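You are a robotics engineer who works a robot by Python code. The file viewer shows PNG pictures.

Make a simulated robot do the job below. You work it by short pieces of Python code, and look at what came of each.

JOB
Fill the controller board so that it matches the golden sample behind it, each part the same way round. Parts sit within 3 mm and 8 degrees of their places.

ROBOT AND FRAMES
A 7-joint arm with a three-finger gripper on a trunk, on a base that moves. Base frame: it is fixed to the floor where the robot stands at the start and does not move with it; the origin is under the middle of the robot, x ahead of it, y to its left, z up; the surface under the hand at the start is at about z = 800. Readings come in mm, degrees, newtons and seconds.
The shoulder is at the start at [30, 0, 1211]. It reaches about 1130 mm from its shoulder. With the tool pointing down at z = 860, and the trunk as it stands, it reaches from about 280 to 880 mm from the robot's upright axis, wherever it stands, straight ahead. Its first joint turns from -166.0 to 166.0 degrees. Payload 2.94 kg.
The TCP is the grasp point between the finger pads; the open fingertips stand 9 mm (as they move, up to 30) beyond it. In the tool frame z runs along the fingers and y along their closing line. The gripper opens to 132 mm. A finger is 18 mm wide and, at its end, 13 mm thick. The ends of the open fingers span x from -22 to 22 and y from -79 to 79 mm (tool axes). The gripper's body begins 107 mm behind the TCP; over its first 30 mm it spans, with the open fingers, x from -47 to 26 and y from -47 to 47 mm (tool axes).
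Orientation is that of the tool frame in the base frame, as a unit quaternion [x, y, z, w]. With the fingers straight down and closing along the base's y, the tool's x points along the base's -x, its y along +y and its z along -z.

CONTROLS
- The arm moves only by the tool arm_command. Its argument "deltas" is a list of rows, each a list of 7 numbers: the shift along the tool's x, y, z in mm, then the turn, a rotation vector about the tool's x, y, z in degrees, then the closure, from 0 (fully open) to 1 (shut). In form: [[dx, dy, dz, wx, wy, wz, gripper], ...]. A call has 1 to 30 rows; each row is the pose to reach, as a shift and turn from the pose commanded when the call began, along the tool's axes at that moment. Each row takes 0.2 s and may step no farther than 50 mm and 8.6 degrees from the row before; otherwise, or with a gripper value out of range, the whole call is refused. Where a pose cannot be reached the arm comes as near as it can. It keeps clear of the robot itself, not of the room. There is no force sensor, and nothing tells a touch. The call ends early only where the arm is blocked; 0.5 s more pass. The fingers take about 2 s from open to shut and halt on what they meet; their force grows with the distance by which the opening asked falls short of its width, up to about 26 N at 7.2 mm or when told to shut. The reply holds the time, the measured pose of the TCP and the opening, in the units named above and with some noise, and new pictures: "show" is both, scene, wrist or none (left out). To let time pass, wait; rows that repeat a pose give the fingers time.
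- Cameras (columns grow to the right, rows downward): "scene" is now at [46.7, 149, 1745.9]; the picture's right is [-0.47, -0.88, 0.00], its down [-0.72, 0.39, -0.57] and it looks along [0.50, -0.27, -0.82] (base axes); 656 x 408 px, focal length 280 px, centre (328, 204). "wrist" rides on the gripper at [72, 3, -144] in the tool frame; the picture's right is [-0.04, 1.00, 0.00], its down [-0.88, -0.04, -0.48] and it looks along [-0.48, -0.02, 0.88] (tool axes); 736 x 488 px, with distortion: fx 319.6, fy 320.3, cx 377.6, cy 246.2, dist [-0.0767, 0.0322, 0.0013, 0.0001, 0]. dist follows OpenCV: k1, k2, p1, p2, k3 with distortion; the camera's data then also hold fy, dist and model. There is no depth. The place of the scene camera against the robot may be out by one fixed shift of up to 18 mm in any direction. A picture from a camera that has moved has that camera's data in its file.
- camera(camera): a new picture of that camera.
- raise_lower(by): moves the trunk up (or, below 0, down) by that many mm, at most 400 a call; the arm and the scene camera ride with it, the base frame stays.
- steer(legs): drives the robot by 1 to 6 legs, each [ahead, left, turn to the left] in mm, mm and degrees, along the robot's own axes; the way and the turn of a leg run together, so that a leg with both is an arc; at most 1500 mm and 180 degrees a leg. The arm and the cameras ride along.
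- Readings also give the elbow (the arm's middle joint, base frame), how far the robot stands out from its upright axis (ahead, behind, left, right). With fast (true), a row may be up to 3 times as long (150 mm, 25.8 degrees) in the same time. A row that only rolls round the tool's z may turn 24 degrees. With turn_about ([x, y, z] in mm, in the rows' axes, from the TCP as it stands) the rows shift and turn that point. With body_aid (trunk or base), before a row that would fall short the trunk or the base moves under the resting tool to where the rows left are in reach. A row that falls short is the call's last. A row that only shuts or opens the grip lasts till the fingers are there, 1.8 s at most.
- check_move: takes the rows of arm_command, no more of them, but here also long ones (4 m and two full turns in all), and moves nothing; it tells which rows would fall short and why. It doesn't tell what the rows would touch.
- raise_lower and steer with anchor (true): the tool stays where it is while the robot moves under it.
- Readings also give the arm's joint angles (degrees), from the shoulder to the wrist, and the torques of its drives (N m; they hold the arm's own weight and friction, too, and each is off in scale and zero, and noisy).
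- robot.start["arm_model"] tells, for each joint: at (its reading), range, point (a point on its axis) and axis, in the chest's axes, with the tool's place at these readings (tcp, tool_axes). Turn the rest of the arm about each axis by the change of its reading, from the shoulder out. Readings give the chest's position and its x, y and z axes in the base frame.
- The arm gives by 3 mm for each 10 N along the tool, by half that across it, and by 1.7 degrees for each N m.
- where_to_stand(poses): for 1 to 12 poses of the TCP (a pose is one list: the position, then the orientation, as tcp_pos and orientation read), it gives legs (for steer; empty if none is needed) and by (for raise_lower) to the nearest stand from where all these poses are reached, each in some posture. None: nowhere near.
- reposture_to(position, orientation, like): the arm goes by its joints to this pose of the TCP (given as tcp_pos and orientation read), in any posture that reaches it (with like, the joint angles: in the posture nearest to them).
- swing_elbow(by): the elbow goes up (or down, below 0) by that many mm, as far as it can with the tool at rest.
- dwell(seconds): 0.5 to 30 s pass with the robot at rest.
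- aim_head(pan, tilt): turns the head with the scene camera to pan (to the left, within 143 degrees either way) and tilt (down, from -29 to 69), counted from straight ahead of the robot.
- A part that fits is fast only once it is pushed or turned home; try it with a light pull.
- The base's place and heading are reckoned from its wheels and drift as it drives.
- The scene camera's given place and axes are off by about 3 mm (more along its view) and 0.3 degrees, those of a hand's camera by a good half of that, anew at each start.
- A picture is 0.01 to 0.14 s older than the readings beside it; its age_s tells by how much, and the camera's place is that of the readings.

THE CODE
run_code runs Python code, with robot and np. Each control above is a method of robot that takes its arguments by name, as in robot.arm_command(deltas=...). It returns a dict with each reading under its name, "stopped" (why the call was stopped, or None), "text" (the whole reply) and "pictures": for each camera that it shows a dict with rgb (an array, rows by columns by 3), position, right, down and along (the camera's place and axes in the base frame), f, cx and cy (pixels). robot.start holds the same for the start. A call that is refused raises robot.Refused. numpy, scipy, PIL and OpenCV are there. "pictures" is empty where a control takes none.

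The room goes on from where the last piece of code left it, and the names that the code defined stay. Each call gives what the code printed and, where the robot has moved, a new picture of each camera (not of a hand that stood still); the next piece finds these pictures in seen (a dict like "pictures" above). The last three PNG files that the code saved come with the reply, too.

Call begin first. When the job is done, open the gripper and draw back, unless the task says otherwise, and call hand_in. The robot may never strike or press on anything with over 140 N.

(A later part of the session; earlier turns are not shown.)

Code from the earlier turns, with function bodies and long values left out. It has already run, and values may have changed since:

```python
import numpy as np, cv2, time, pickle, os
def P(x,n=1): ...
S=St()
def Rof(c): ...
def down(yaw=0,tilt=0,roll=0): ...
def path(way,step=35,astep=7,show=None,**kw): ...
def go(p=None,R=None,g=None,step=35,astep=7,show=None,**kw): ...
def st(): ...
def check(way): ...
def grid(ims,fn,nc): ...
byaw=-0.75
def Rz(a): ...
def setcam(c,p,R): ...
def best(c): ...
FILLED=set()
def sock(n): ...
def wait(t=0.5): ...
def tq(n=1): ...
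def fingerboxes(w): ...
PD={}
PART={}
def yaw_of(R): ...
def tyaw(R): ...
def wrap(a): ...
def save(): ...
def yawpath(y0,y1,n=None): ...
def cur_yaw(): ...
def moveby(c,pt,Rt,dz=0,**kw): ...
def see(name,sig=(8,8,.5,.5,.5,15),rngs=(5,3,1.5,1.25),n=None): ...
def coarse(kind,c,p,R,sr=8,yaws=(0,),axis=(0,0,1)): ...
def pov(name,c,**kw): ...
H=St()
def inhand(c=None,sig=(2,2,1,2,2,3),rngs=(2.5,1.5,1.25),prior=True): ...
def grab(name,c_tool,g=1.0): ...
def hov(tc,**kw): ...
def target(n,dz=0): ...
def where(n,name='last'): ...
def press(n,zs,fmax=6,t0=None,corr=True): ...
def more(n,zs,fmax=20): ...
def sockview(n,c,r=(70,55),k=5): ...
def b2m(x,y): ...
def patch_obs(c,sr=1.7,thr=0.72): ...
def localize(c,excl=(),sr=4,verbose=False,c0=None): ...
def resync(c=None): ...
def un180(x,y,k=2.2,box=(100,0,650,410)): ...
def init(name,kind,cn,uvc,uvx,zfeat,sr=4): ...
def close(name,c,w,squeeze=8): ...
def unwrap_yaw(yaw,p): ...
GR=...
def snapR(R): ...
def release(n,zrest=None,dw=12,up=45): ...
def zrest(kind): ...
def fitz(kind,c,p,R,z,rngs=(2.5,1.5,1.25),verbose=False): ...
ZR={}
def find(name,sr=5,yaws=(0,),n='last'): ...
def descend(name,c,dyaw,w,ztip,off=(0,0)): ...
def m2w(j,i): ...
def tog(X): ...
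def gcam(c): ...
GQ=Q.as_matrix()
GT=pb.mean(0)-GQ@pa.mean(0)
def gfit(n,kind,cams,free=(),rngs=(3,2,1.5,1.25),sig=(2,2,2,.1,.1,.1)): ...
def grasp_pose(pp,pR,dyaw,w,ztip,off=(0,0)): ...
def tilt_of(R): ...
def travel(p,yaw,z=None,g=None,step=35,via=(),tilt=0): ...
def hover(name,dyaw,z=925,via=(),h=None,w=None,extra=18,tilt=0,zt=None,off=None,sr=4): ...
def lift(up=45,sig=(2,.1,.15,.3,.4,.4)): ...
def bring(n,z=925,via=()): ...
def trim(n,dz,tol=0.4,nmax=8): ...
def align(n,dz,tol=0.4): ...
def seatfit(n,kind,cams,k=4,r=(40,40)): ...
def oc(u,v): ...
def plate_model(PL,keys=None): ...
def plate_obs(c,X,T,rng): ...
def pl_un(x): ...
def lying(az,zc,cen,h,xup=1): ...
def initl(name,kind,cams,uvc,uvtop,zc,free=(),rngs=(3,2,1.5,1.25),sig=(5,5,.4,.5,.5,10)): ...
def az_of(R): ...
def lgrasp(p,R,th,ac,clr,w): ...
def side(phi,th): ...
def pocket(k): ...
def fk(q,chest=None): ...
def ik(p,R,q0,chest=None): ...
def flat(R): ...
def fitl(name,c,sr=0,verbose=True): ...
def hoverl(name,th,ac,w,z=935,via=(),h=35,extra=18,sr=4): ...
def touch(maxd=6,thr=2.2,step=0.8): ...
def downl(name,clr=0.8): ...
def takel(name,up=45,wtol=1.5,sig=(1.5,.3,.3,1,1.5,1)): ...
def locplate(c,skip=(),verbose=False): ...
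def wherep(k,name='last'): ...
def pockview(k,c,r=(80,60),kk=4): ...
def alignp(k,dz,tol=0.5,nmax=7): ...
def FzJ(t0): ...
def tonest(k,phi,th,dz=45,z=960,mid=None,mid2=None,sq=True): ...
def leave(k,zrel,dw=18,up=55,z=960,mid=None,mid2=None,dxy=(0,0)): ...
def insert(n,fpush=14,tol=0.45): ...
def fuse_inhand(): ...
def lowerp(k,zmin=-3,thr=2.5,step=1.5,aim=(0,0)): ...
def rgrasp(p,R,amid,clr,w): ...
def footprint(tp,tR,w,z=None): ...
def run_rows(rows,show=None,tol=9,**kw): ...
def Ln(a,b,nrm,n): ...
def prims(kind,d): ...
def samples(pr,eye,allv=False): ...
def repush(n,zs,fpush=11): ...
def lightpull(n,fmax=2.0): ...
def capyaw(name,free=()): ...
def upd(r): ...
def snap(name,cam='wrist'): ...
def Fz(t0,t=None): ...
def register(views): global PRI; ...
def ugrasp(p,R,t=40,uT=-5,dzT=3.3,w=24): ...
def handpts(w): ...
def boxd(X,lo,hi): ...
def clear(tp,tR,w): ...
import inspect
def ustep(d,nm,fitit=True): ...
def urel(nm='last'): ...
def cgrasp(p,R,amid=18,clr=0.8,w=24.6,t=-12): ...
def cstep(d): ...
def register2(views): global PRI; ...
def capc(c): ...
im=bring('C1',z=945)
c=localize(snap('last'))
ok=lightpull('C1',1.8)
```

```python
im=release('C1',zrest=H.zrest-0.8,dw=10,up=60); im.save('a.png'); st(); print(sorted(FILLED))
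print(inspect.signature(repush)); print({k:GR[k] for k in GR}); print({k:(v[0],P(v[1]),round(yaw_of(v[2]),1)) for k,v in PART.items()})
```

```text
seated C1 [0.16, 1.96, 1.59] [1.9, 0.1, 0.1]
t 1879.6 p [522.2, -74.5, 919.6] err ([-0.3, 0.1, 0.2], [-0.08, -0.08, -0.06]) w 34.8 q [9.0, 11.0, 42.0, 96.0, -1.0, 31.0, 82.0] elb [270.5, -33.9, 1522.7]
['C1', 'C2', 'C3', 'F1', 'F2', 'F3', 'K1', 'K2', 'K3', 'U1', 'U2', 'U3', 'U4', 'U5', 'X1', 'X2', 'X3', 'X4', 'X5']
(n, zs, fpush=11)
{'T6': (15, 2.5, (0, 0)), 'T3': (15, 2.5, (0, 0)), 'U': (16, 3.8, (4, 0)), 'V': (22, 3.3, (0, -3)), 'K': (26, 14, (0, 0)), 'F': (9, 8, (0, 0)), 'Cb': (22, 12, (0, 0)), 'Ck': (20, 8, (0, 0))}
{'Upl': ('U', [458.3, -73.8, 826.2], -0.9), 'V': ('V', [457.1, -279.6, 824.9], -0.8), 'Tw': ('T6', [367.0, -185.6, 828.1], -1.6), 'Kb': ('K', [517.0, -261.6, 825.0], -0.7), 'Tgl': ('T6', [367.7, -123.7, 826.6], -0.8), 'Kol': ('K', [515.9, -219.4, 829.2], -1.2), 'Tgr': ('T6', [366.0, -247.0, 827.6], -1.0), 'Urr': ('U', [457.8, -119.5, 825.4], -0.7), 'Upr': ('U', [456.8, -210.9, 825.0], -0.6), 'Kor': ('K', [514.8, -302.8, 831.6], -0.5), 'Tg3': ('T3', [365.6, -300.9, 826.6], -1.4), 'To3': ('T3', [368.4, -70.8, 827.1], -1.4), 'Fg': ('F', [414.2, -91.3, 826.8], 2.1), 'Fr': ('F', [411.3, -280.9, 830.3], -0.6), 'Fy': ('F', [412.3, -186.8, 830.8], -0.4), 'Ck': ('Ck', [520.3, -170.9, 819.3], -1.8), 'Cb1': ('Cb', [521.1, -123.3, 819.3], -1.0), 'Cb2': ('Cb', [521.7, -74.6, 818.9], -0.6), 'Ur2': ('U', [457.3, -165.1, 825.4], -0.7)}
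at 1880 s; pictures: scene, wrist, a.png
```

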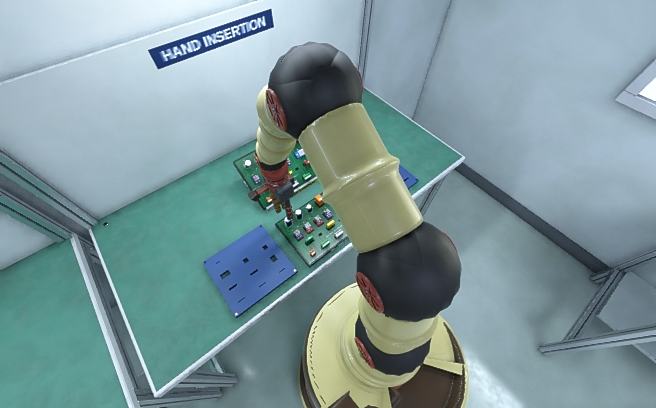

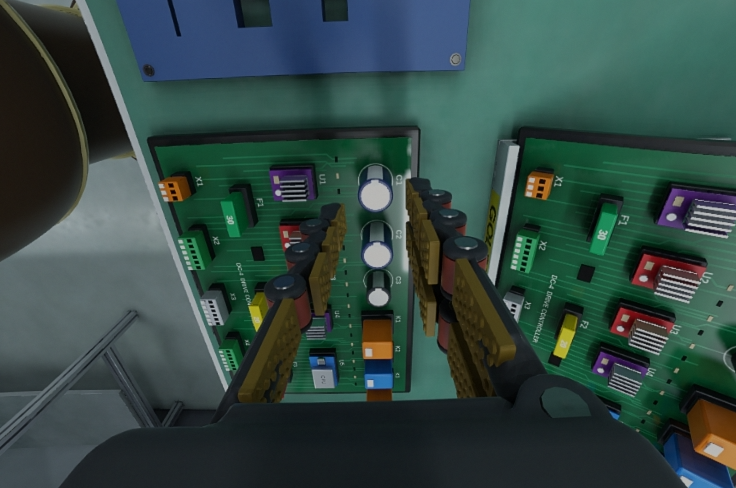

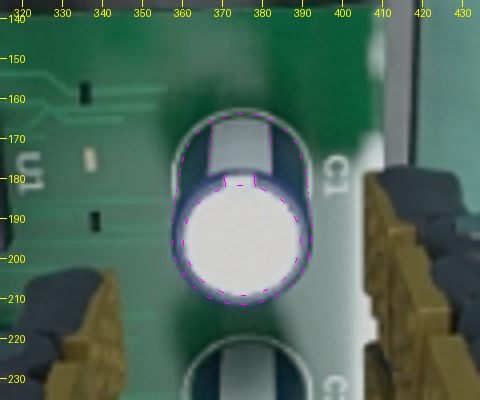

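```python
FV=[]
go(S.cp+[0,0,20]); 
for p,y,t in [((450,-70,935),-90,-15),((450,-170,935),-90,-15),((440,-110,935),0,-12),((490,-120,935),0,-15),((440,-260,935),0,-12),((490,-260,935),0,-15),((450,-300,935),90,-15),((450,-200,935),90,-15)]:
    travel(np.array(p,float),y,z=940,g=0,tilt=t); wait(1.2); c=snap('fv%d'%len(FV)); c=localize(c,sr=5); c=localize(c,c0=c,verbose=True); FV.append(c)
from PIL import Image
grid([Image.fromarray(c['rgb']) for c in FV[:4]],'a.png',2); grid([Image.fromarray(c['rgb']) for c in FV[4:]],'b.png',2)
```

```text
loc n (0, 48) of 0 50 med 0.1 shift [0.03, -0.01, 0.0] [0.0, -0.01, -0.01]
loc n (0, 46) of 0 48 med 0.07 shift [0.01, -0.02, 0.01] [0.01, -0.0, -0.0]
loc n (0, 47) of 0 49 med 0.11 shift [0.03, 0.01, 0.03] [0.02, -0.0, 0.0]
loc n (0, 38) of 0 39 med 0.1 shift [-0.07, -0.01, 0.01] [-0.03, 0.01, 0.0]
loc n (0, 40) of 0 43 med 0.13 shift [0.03, -0.0, 0.01] [0.01, -0.0, -0.0]
loc n (0, 41) of 0 41 med 0.1 shift [-0.08, 0.07, 0.03] [-0.04, -0.03, -0.01]
loc n (0, 39) of 0 43 med 0.1 shift [0.07, -0.01, -0.04] [-0.01, 0.02, 0.02]
loc n (0, 45) of 0 48 med 0.08 shift [0.03, -0.03, -0.01] [-0.01, 0.01, 0.01]
at 1906 s; pictures: scene, wrist, a.png, b.png
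```

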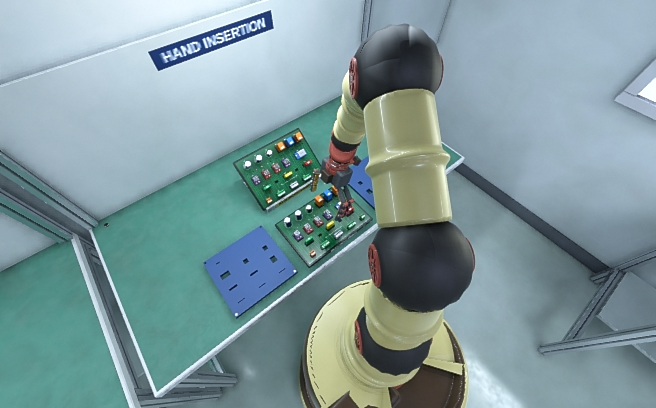

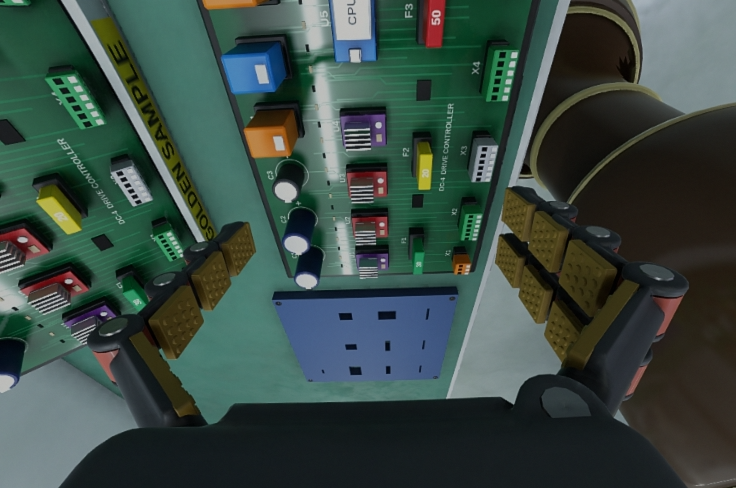

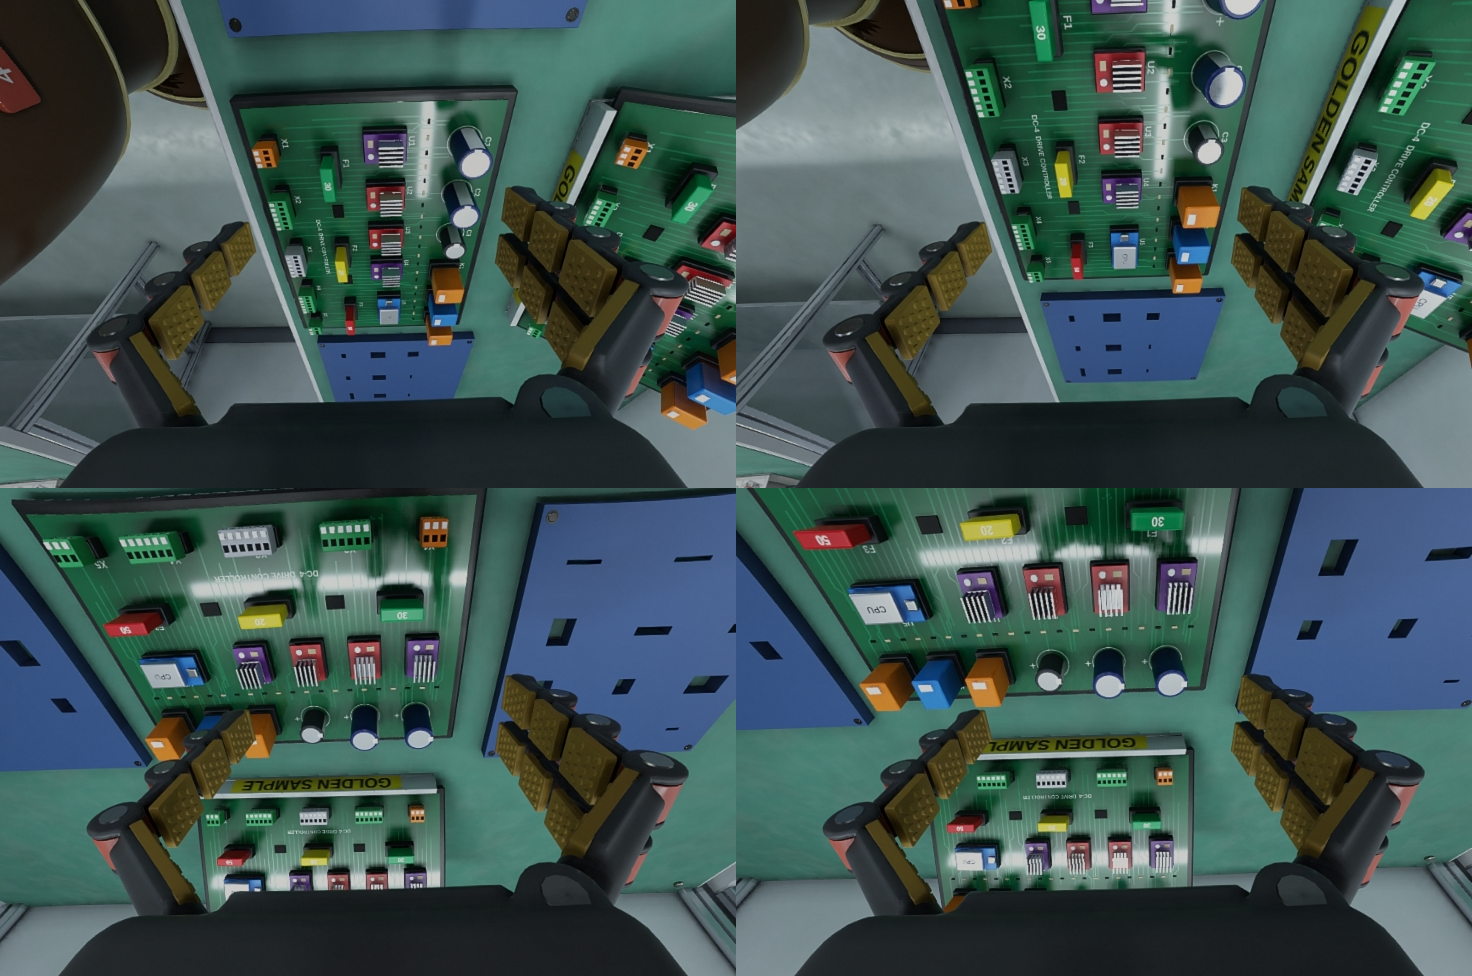

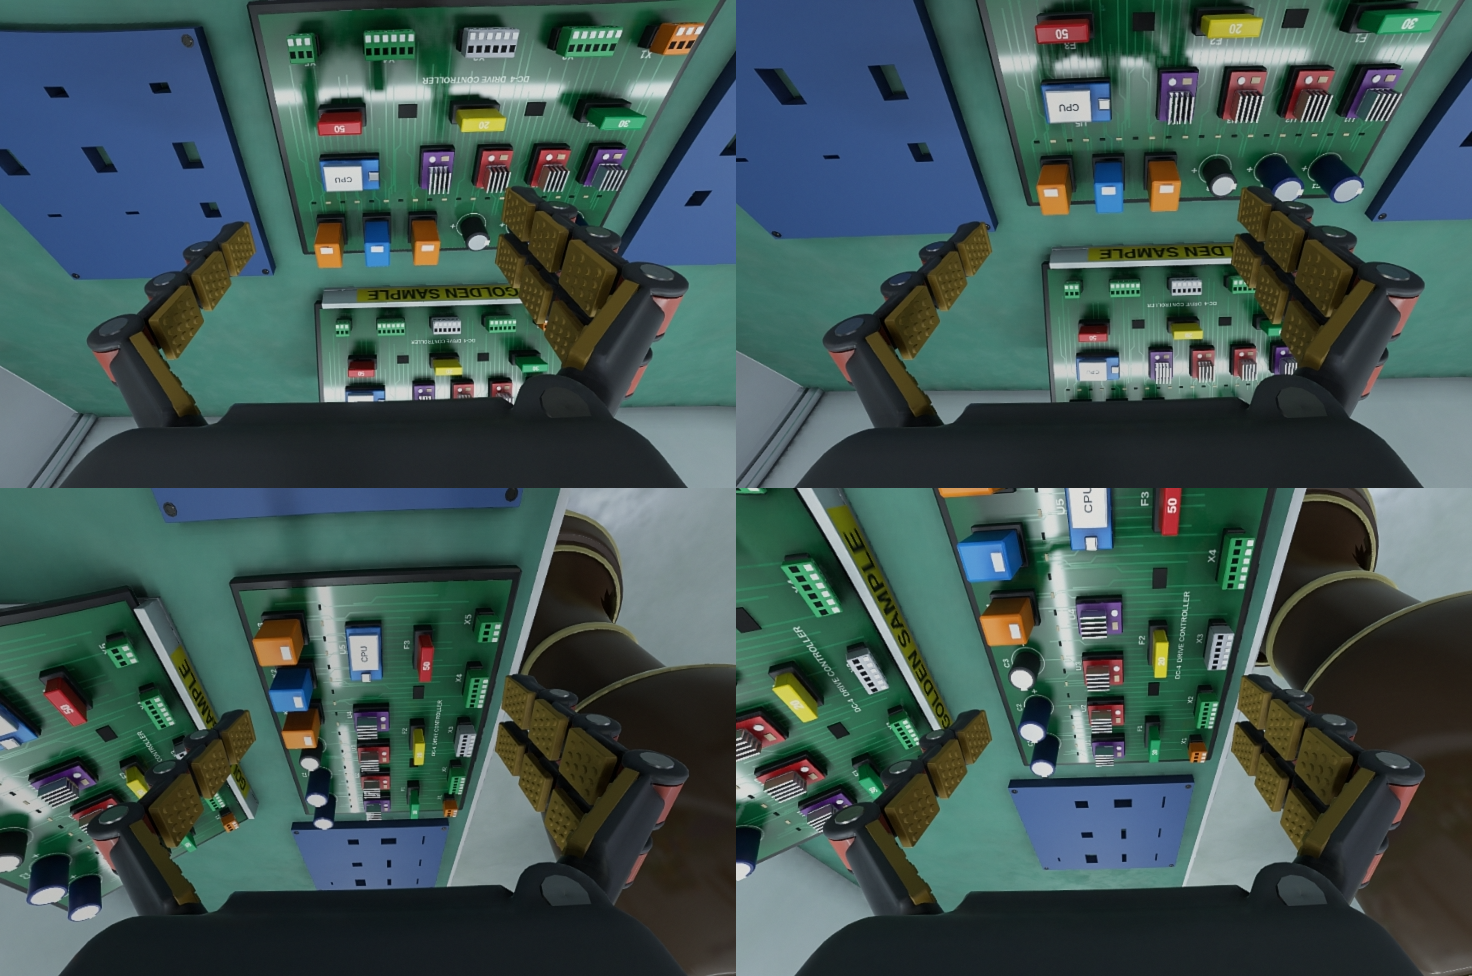

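```python
KIND=dict(X1='T3',X2='T6',X3='T6',X4='T6',X5='T3',F1='F',F2='F',F3='F',U1='U',U2='U',U3='U',U4='U',U5='V',K1='K',K2='K',K3='K',C1='Cb',C2='Cb',C3='Ck')
OV={}
for n,k in KIND.items(): OV[n]=seatfit(n,k,FV,k=3,r=(32,32))
grid([im for n in ('F1','F2','F3','C1','C2','C3','U3') for im in (OV[n]+OV[n])[:7]],'a.png',7)
```

```text
X1 5 [0.02, 0.14, 0.7] [0.2, -0.2, -0.7]
X2 6 [0.07, 0.13, 0.58] [0.4, -0.6, 0.2]
X3 6 [-0.06, 0.02, 0.66] [0.0, -0.1, 0.0]
X4 6 [0.06, -0.13, 0.51] [-0.4, -0.7, 0.2]
X5 5 [-0.02, -0.16, 0.55] [-0.5, -0.3, 0.5]
F1 7 [-0.06, 0.13, -0.12] [-0.3, 0.1, -0.6]
F2 8 [-0.09, 0.07, -0.65] [0.1, 0.2, 0.8]
F3 7 [-0.19, 0.19, -0.22] [1.0, 0.3, 0.1]
U1 7 [0.26, 0.25, 1.72] [0.1, -0.7, -0.2]
U2 8 [0.17, 0.14, 1.79] [0.2, -0.5, 0.0]
U3 8 [0.12, 0.09, 1.71] [0.2, -0.2, -0.1]
U4 8 [0.1, 0.03, 1.67] [0.1, -0.5, 0.5]
U5 7 [0.12, 0.06, 1.12] [0.2, -1.6, 0.3]
K1 8 [0.68, -0.0, -0.35] [-0.1, -0.3, -0.4]
K2 8 [0.66, -0.06, -0.32] [-0.2, -0.3, 0.1]
K3 7 [0.73, -0.23, -0.63] [0.3, 0.0, -0.0]
C1 7 [-0.08, 0.09, -0.4] [-0.0, 0.2, -0.0]
C2 8 [-0.17, 0.13, -0.4] [0.1, 0.3, -0.9]
C3 8 [0.02, 0.18, 0.44] [0.1, 0.1, -1.1]
at 1906 s; pictures: a.png
```

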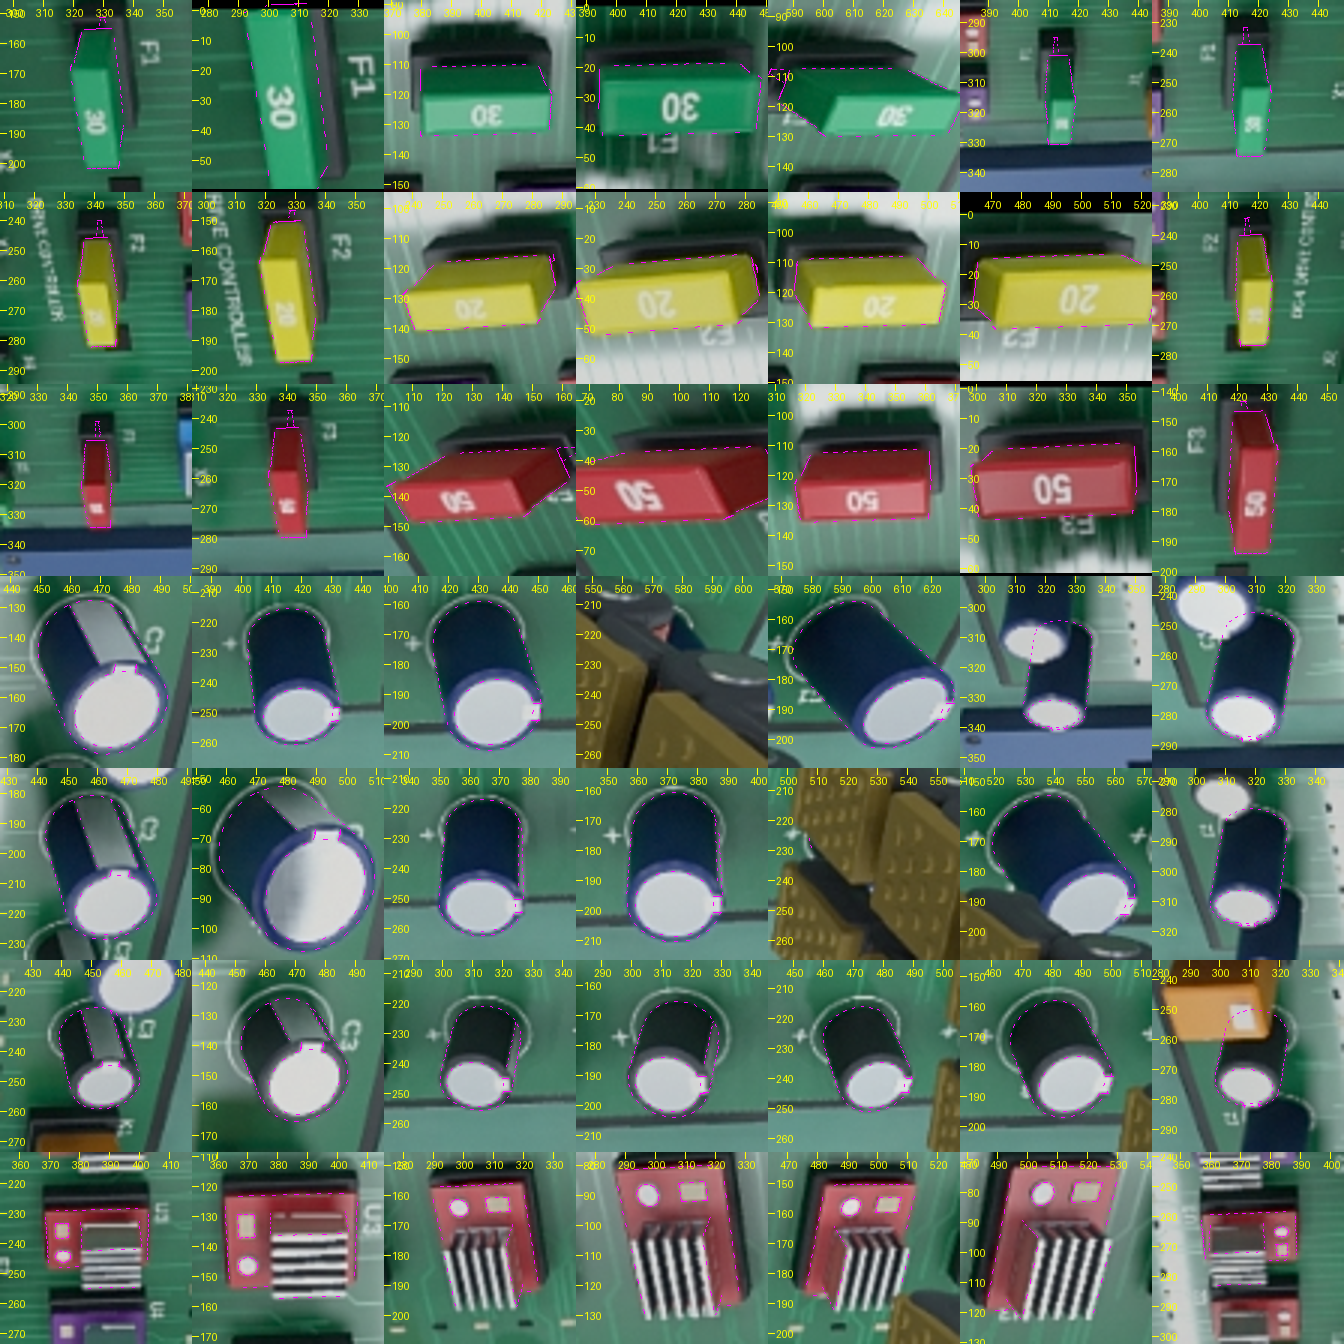

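```python
def gview(p,y,t):
    return GQ@np.array(p,float)+GT, GQ@down(y,t)
travel(np.array([480,-190,1000.]),0,z=1000,g=0,tilt=0)
GV=[]
views=[((440,-110,940),0,-8),((490,-120,945),0,-10),((490,-260,945),0,-10),((440,-260,940),0,-8),((450,-300,945),60,-10),((450,-190,945),60,-10),((450,-190,945),0,0),((450,-170,945),-60,-10),((450,-70,945),-60,-10)]
W=[gview(*v) for v in views]
for (p,R) in W: print(P(p),clear(p,R,132),P((handpts(132)@R.T+p)[:,2].min()))
print(check(W))
```

```text
[635.6, -111.9, 974.5] {'table': 151.0, 'foot': 145.4, 'wall': 26.7, 'board': 110.1, 'parts': 68.9} 952.6
[673.6, -121.5, 1007.5] {'table': 183.7, 'foot': 178.0, 'wall': 55.6, 'board': 114.5, 'parts': 71.7} 985.3
[673.6, -261.5, 1009.0] {'table': 185.2, 'foot': 179.5, 'wall': 56.8, 'board': 114.5, 'parts': 71.5} 986.8
[635.6, -261.9, 976.1] {'table': 152.6, 'foot': 146.9, 'wall': 24.5, 'board': 110.1, 'parts': 67.1} 954.2
[640.9, -301.7, 986.4] {'table': 129.3, 'foot': 128.7, 'wall': 33.9, 'board': 114.5, 'parts': 71.5} 930.9
[640.9, -191.8, 985.2] {'table': 128.1, 'foot': 127.6, 'wall': 33.1, 'board': 114.5, 'parts': 71.5} 929.7
[640.9, -191.8, 985.2] {'table': 163.2, 'foot': 157.5, 'wall': 34.8, 'board': 118.0, 'parts': 75.0} 964.8
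[640.9, -171.8, 985.0] {'table': 133.7, 'foot': 132.0, 'wall': 33.8, 'board': 114.5, 'parts': 71.5} 935.3
[640.9, -71.8, 983.9] {'table': 132.6, 'foot': 131.0, 'wall': 33.2, 'board': 115.1, 'parts': 73.7} 934.2
every row is in reach
at 1910 s; pictures: scene, wrist
```

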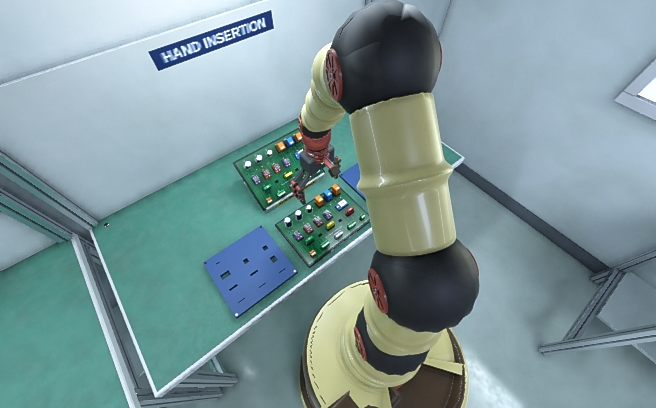

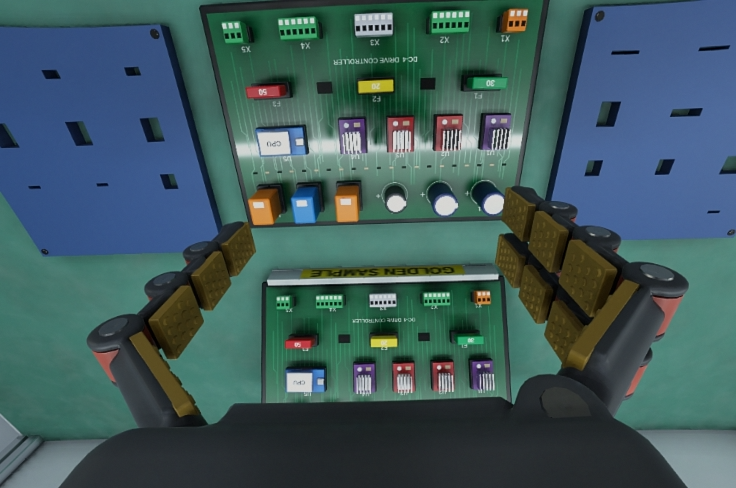

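```python
for i,(p,R) in enumerate(W):
    path([(p,R)],step=25,astep=6); wait(1.2); c=best(snap('gv%d'%i))
    cb=setcam(dict(c),GQ.T@(c['position']-GT),GQ.T@Rof(c))
    for k in ('tcp','cp'): cb[k]=GQ.T@(c[k]-GT)
    for k in ('R','cR'): cb[k]=GQ.T@c[k]
    c1=localize(cb,sr=6,c0=cb); c1=localize(cb,c0=c1,verbose=True); print(P(c1['position']-cb['position'],1)); GV.append(c1)
OG={}
for n,k in KIND.items(): OG[n]=seatfit(n,k,GV,k=3,r=(32,32))
grid([Image.fromarray(c['rgb']) for c in (GV[1],GV[2],GV[4],GV[8])],'a.png',2)
```

```text
loc n (0, 40) of 0 42 med 0.08 shift [-0.01, -0.01, -0.03] [-0.01, 0.0, -0.0]
[-0.7, -0.1, -0.6]
loc n (0, 45) of 0 48 med 0.09 shift [0.01, -0.0, 0.0] [0.0, 0.0, 0.0]
[-1.2, 0.5, 0.0]
loc n (0, 41) of 0 43 med 0.07 shift [-0.08, 0.01, 0.0] [-0.04, -0.0, -0.0]
[-1.1, 1.3, -0.3]
loc n (0, 31) of 0 33 med 0.09 shift [-0.03, -0.01, -0.02] [-0.02, 0.01, 0.0]
[-0.0, 0.6, 0.6]
loc n (0, 45) of 0 50 med 0.1 shift [0.01, -0.0, -0.01] [0.0, 0.0, 0.0]
[0.4, 1.7, 0.4]
loc n (0, 53) of 0 55 med 0.07 shift [0.03, -0.02, 0.0] [0.0, 0.01, 0.01]
[0.8, 0.2, 0.6]
loc n (0, 48) of 0 49 med 0.07 shift [-0.05, -0.01, -0.0] [-0.02, 0.01, 0.0]
[-0.3, 1.0, -0.2]
loc n (0, 52) of 0 54 med 0.08 shift [-0.03, 0.01, -0.01] [-0.01, 0.01, 0.0]
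[-0.3, 1.6, -0.0]
loc n (0, 50) of 0 54 med 0.09 shift [-0.03, -0.01, -0.02] [-0.01, 0.01, 0.0]
[-1.2, 0.3, -0.1]
X1 6 [0.09, 0.1, 0.37] [0.3, -0.5, -1.0]
X2 7 [-0.01, 0.07, 0.35] [0.1, -0.2, -0.1]
X3 7 [0.09, -0.01, 0.25] [-0.1, -0.7, -0.0]
X4 6 [0.12, -0.08, 0.18] [-0.2, -0.8, -0.1]
X5 6 [0.07, -0.06, 0.21] [-0.3, -0.6, 0.6]
F1 9 [-0.12, 0.34, -1.36] [0.3, 0.6, -0.8]
F2 9 [-0.12, 0.1, -0.37] [0.1, 0.7, -0.1]
F3 8 [-0.17, -0.23, -1.07] [-0.1, 1.1, 0.2]
U1 9 [0.24, 0.34, 1.08] [0.3, 0.0, 0.2]
U2 9 [0.16, 0.19, 1.27] [0.1, 0.2, 0.1]
U3 9 [0.17, 0.04, 1.26] [-0.2, 0.2, -0.0]
U4 9 [0.15, 0.07, 1.2] [0.1, 0.4, -0.0]
U5 9 [0.0, -0.16, 0.56] [-0.1, -0.1, -0.5]
K1 9 [0.81, -0.16, -0.83] [-0.4, 0.0, -0.0]
K2 9 [1.0, -0.25, -1.2] [0.1, 0.0, -0.6]
K3 9 [0.94, -0.34, -1.21] [0.0, 0.2, -0.1]
C1 9 [-0.24, 0.14, -0.86] [-0.0, 0.7, -0.3]
C2 9 [0.16, 0.25, -2.14] [0.2, -0.5, -5.4]
C3 9 [-0.01, 0.21, 0.22] [0.2, 0.2, -0.3]
at 1940 s; pictures: scene, wrist, a.png
```

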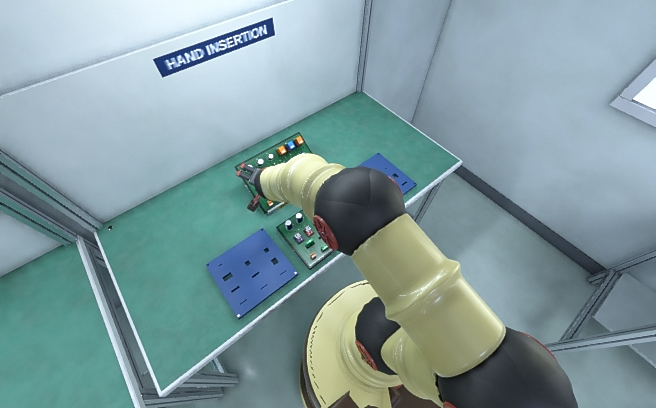

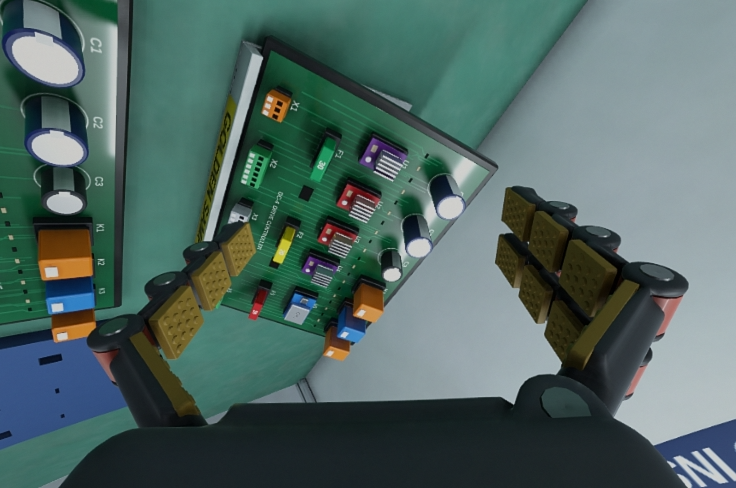

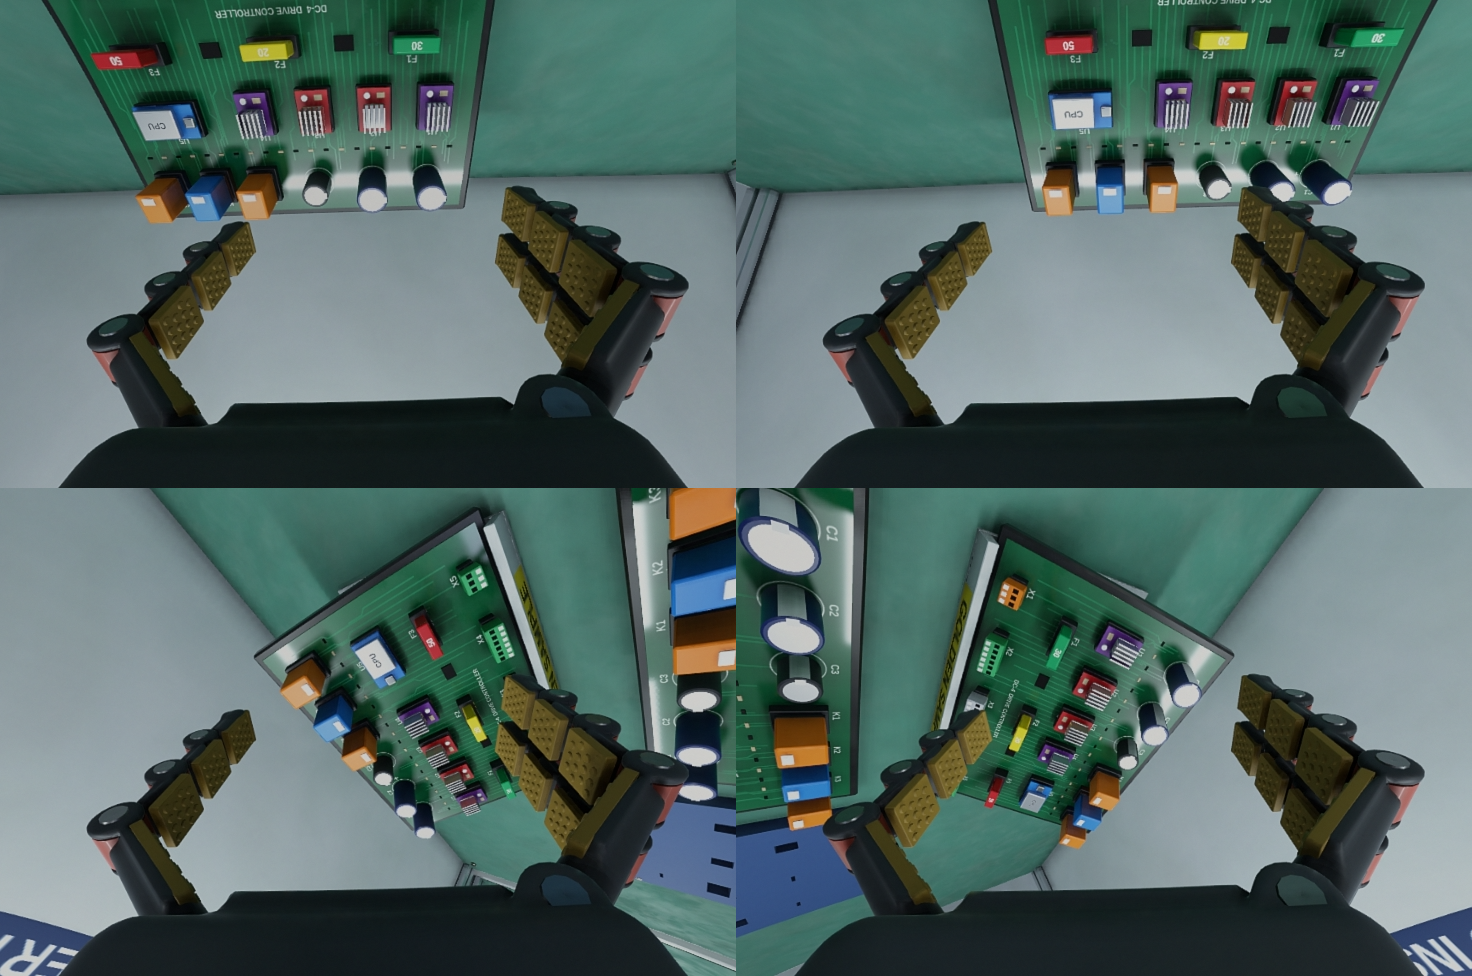

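```python
st(); way=[gview((450,-150,960),-20,0),(np.array([540,-180,1010.]),down(0,-15)),(np.array([450,-186,980.]),down(0,0))]; print(check(way)); path(way,step=25,astep=6); wait(.5); st()
CAMF=localize
PART['Fy']=('F',sock('F2')+[0,0,-0.4],Rz(byaw)); ZR['Fy']=float(sock('F2')[2]-0.4); print(PD['F'])
im=hover('Fy',-90,z=950,extra=11,sr=1); im.save('a.png'); print(H.gr)
```

```text
t 1939.5 p [639.5, -70.9, 983.0] err ([-1.4, 0.8, -0.9], [0.02, -0.29, -0.37]) w 132.3 q [4.0, -26.0, 97.0, 67.0, 103.0, -7.0, -47.0] elb [152.6, -7.2, 1460.3]
every row is in reach
t 1944.3 p [447.9, -185.2, 979.9] err ([-2.1, 0.8, -0.1], [0.11, -0.34, 0.02]) w 132.3 q [24.0, 11.0, 28.0, 112.0, 0.0, 28.0, -25.0] elb [228.2, -88.8, 1594.3]
{'hx': 4.0, 'hy': 13.9, 'h': 21.8, 'bw': 3.9, 'pl': 10.5, 'cx': 4.35, 'cy': 14.3, 'cz': 19, 'by': 8}
t 1948.8 p [412.4, -183.9, 893.4] err ([-0.8, 1.7, -0.8], [-0.08, 0.08, -0.07]) w 20.4 q [26.0, 16.0, 35.0, 112.0, 0.0, 16.0, 65.0] elb [264.9, -112.3, 1548.7]
F p [412.63, -186.17, 829.03] rpy [-0.0, 0.04, -0.05] n 49 inl 0.8 
(-90, 9, 8, (0, 0))
at 1949 s; pictures: scene, wrist, a.png
```

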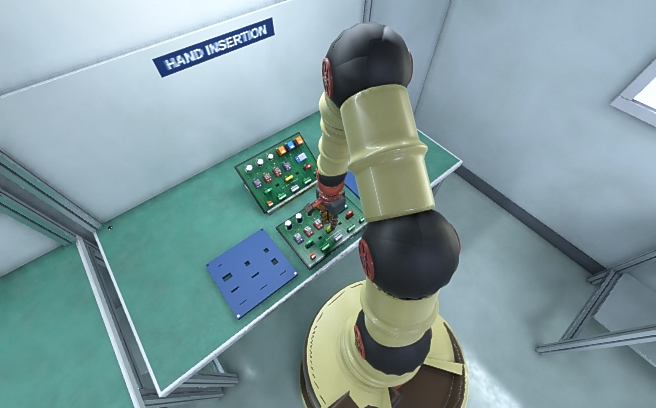

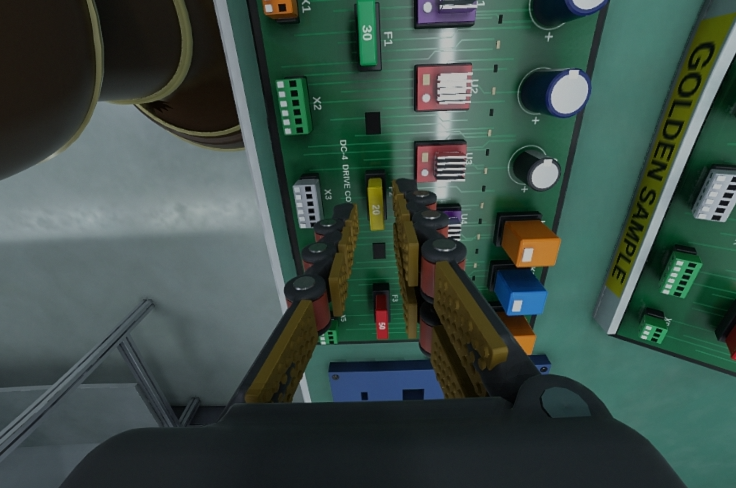

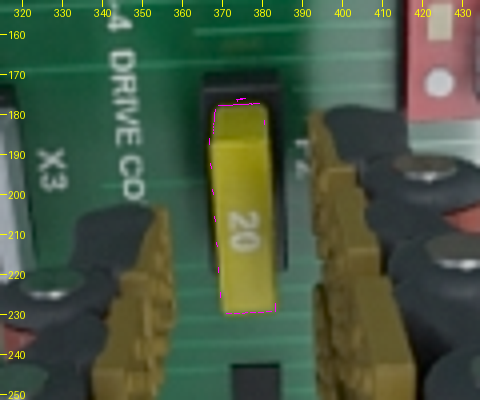

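```python
def retest(n,name,fp=6,fm=2.6):
    dyaw,w,zt,off=H.gr; c=descend(name,H.c,dyaw,w,zt,off); wait(.3); t00=tq(3); z00=S.cp.copy()
    close(name,c,w); H.tilt=0; c,e,a=where(n); print('gripped',P(e,2),P(a,1),'dtorque',P(tq(3)-t00,2))
    H.t0=t00; H.base=S.cp-[0,0,e[2]]; z=e[2]; log=[]
    for i in range(5):
        f=Fz(H.t0,tq(2))
        if f>fp: break
        z-=1.0; go(H.base+[0,0,z]); wait(0.5); c,e,a=where(n); log.append('%.1f:%.2f F%.1f'%(z,e[2],Fz(H.t0,tq(2))))
    print(' | '.join(log)); H.zrest=e[2]; log=[]
    for i in range(14):
        z+=0.7 if i>0 else 1.5; go(H.base+[0,0,z]); wait(0.5); f=Fz(H.t0,tq(2)); c,e2,a=where(n); log.append('pull %.1f:%.2f F%.1f'%(z,e2[2],f))
        if f<-fm or e2[2]-H.zrest>0.5: break
    print(' | '.join(log)); return z,f,e2
z,f,e2=retest('F2','Fy')
```

```text
off in tool [0.09, 0.28, 0.47] yaw -1.23
Traceback (most recent call last):
  File "code168", line 14, in <module>
    z,f,e2=retest('F2','Fy')
           ~~~~~~^^^^^^^^^^^
  File "code168", line 2, in retest
    dyaw,w,zt,off=H.gr; c=descend(name,H.c,dyaw,w,zt,off); wait(.3); t00=tq(3); z00=S.cp.copy()
                                                           ~~~~^^^^
Refused: 0.3 is not a number from 0.5 to 30
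at 1951 s; pictures: scene, wrist
```

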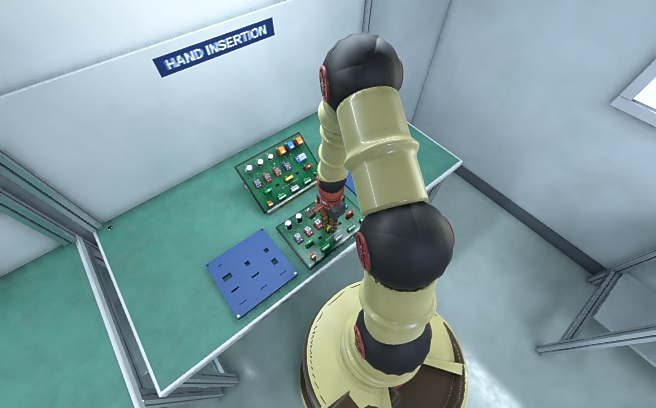

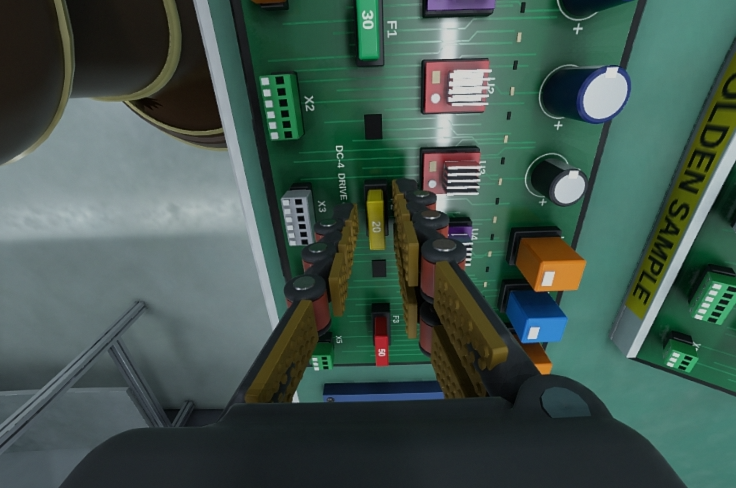

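```python
def retest(n,name,fp=6,fm=2.6):
    dyaw,w,zt,off=H.gr; H.c=localize(snap('last')); c=descend(name,H.c,dyaw,w,zt,off); wait(.5); t00=tq(3); z00=S.cp.copy()
    close(name,c,w); H.tilt=0; c,e,a=where(n); print('gripped',P(e,2),P(a,1),'dtorque',P(tq(3)-t00,2))
    H.t0=t00; H.base=S.cp-[0,0,e[2]]; z=e[2]; log=[]
    for i in range(5):
        f=Fz(H.t0,tq(2))
        if f>fp: break
        z-=1.0; go(H.base+[0,0,z]); wait(0.5); c,e,a=where(n); log.append('%.1f:%.2f F%.1f'%(z,e[2],Fz(H.t0,tq(2))))
    print(' | '.join(log)); H.zrest=e[2]; log=[]
    for i in range(14):
        z+=0.7 if i>0 else 1.5; go(H.base+[0,0,z]); wait(0.5); f=Fz(H.t0,tq(2)); c,e2,a=where(n); log.append('pull %.1f:%.2f F%.1f'%(z,e2[2],f))
        if f<-fm or e2[2]-H.zrest>0.5: break
    print(' | '.join(log)); return z,f,e2
z,f,e2=retest('F2','Fy')
```

```text
off in tool [0.13, -0.01, -0.33] yaw 0.54
  width 9.1 expected in hand [-0.99, -0.39, 35.07]
gripped [0.12, 0.23, -0.2] [-0.1, 0.0, 0.2] dtorque [-0.03, 0.57, 0.11, -0.55, 0.35, -0.18, 0.23]
-1.2:-0.27 F0.5 | -2.2:-0.31 F3.1 | -3.2:-0.38 F5.9 | -4.2:-0.36 F8.4
pull -2.7:-0.45 F5.4 | pull -2.0:-0.49 F2.7 | pull -1.3:-0.52 F2.9 | pull -0.6:-0.54 F0.4 | pull 0.1:-0.49 F-2.9
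at 1972 s; pictures: scene, wrist
```

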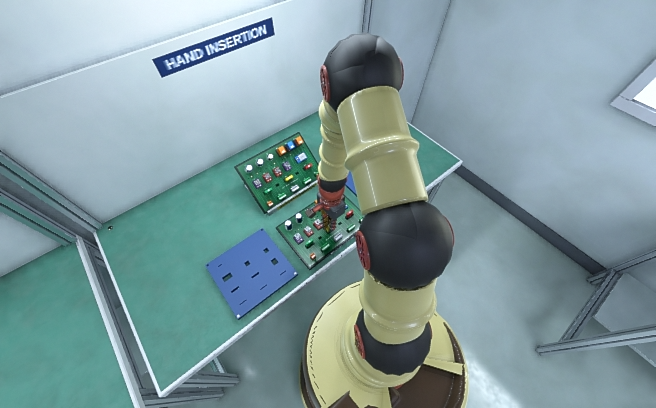

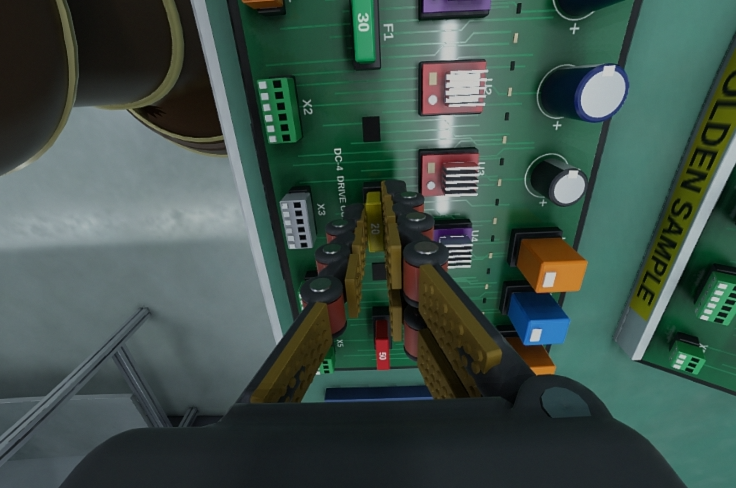

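```python
print('FzJ now',FzJ(H.t0),FzJ(H.t0))
for i in range(3):
    z+=0.4; go(H.base+[0,0,z]); wait(0.5); f=FzJ(H.t0); c,e2,a=where('F2'); print('pull %.1f:%.2f FJ%.1f F%.1f'%(z,e2[2],f,Fz(H.t0,tq(2))))
    if f<-3.0 or e2[2]>0.1: break
```

```text
FzJ now -2.7861750259673603 -2.7861750259673603
pull 0.5:-0.48 FJ-3.0 F-2.6
pull 0.9:-0.45 FJ-5.1 F-6.0
at 1975 s; pictures: scene, wrist
```

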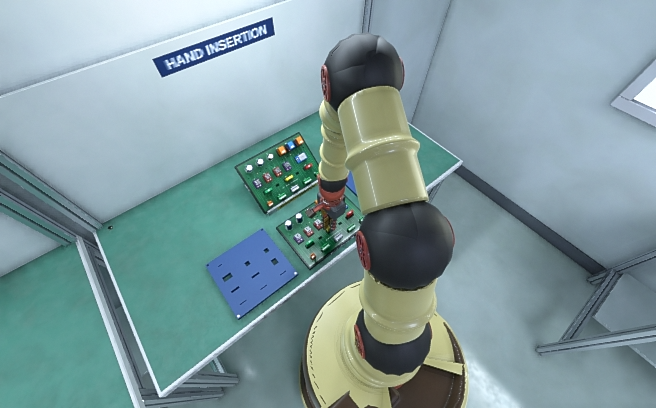

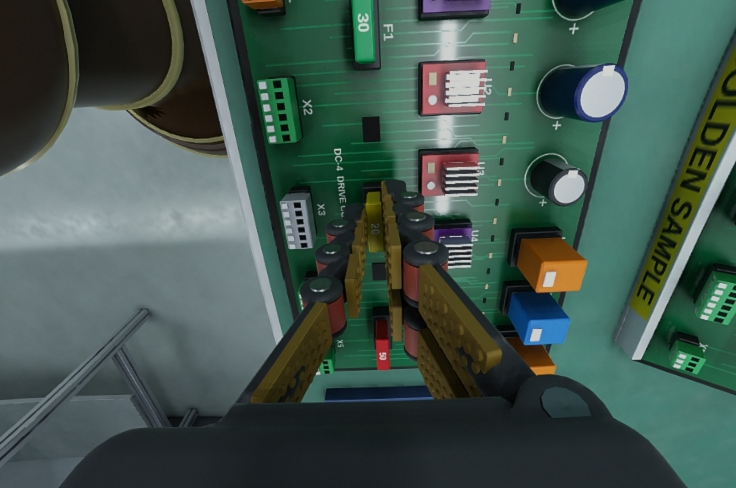

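```python
c,e2,a=where('F2'); print(P(e2,2),FzJ(H.t0))
im1=release('F2',zrest=-0.9,dw=11,up=50)
PART['Fr']=('F',sock('F3')+[0,0,-0.4],Rz(byaw)); ZR['Fr']=float(sock('F3')[2]-0.4)
im2=hover('Fr',-90,z=925,extra=11,sr=1); grid([im1,im2],'a.png',2)
```

```text
[0.07, 0.81, -0.42] -5.041579985048783
seated F2 [-0.14, 0.83, 1.88] [-0.9, 0.3, -0.2]
t 1982.0 p [413.2, -281.8, 893.1] err ([1.2, -0.9, -1.1], [0.0, 0.32, -0.07]) w 20.6 q [36.0, 21.0, 33.0, 105.0, -0.0, 21.0, 55.0] elb [259.0, -167.1, 1534.4]
F p [411.5, -281.54, 829.03] rpy [-0.0, 0.02, -0.87] n 48 inl 0.83
at 1982 s; pictures: scene, wrist, a.png
```

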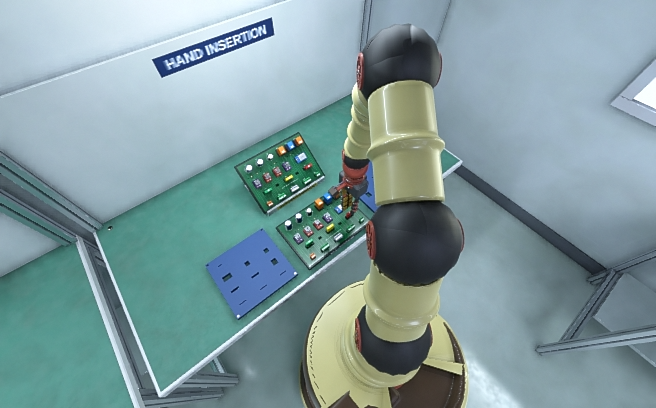

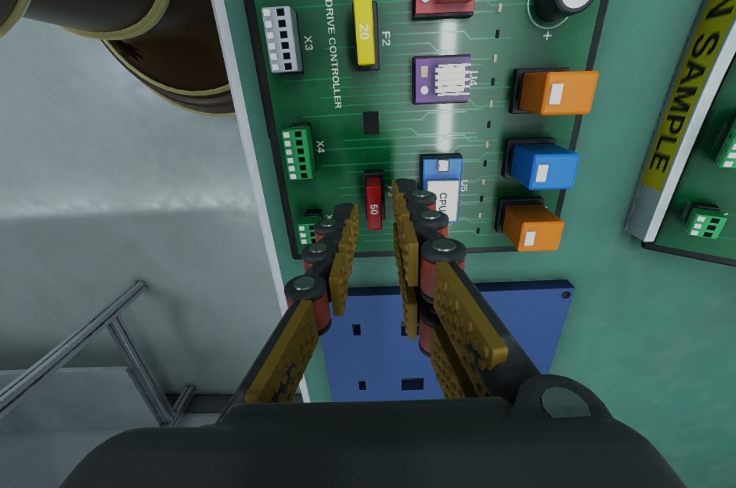

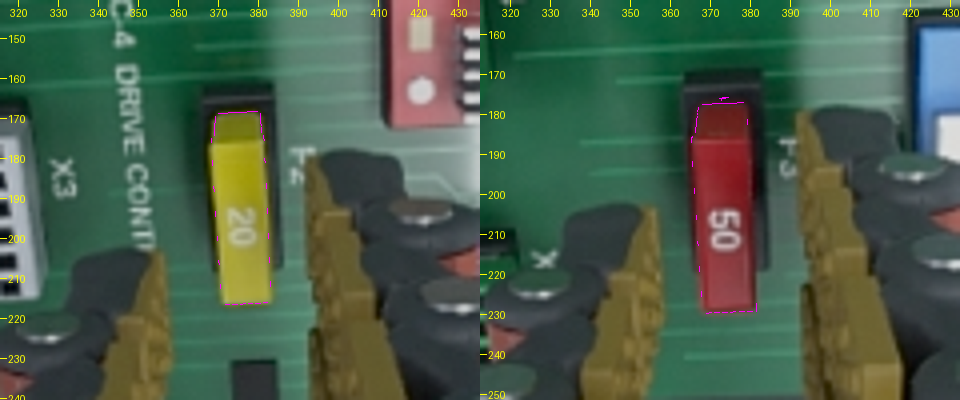

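```python
z,f,e2=retest('F3','Fr',fp=5,fm=2.6); print('FJ',FzJ(H.t0))
if z<H.zrest+0.9 and f>-3.6 and e2[2]-H.zrest<0.3:
    z+=0.4; go(H.base+[0,0,z]); wait(0.5); f=FzJ(H.t0); c,e2,a=where('F3'); print('pull %.1f:%.2f FJ%.1f'%(z,e2[2],f))
```

```text
off in tool [0.68, 0.72, 0.23] yaw -0.31
  off in tool [-0.27, 0.63, 0.8] yaw 0.14
  width 8.9 expected in hand [-1.05, 0.08, 36.2]
gripped [0.53, 0.15, -0.39] [0.2, 0.1, 0.0] dtorque [0.22, 0.25, 0.99, 1.64, -0.03, 0.76, -0.02]
-1.4:-0.40 F3.9 | -2.4:-0.41 F6.3
pull -0.9:-0.40 F3.3 | pull -0.2:-0.38 F0.6 | pull 0.5:-0.38 F1.3 | pull 1.2:-0.38 F-1.1 | pull 1.9:-0.37 F-3.2
FJ -0.9726481991882574
at 2001 s; pictures: scene, wrist
```

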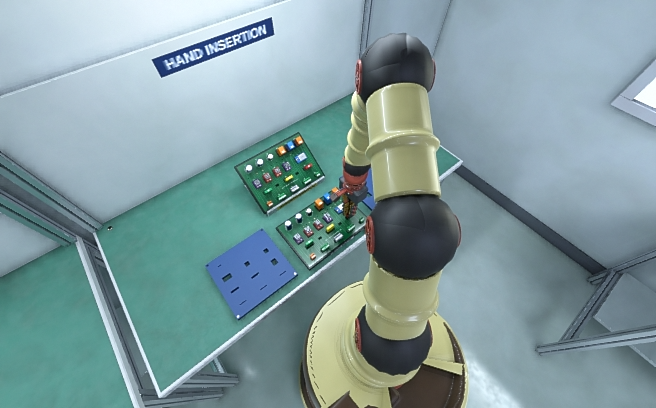

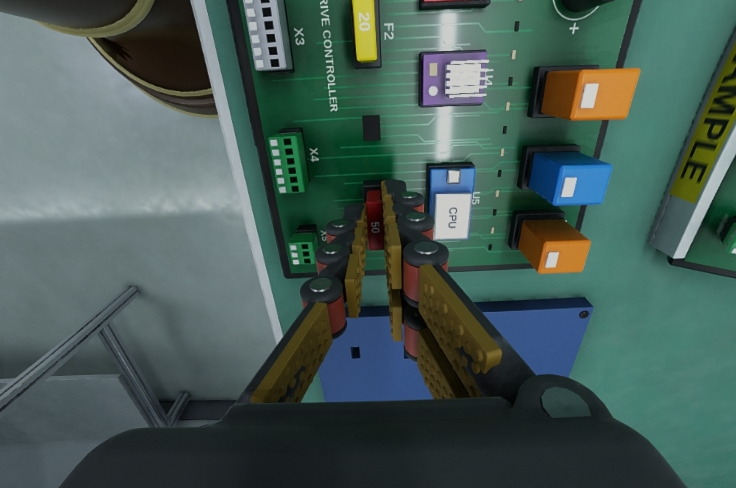

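```python
for i in range(4):
    z+=0.4; go(H.base+[0,0,z]); wait(0.5); f=FzJ(H.t0); c,e2,a=where('F3'); print('pull %.1f:%.2f FJ%.1f F%.1f'%(z,e2[2],f,Fz(H.t0,tq(2))))
    if f<-2.4 or e2[2]>0.1: break
```

```text
pull 2.3:-0.37 FJ-0.9 F-3.0
pull 2.7:-0.27 FJ-8.0 F-8.7
at 2004 s; pictures: scene, wrist
```

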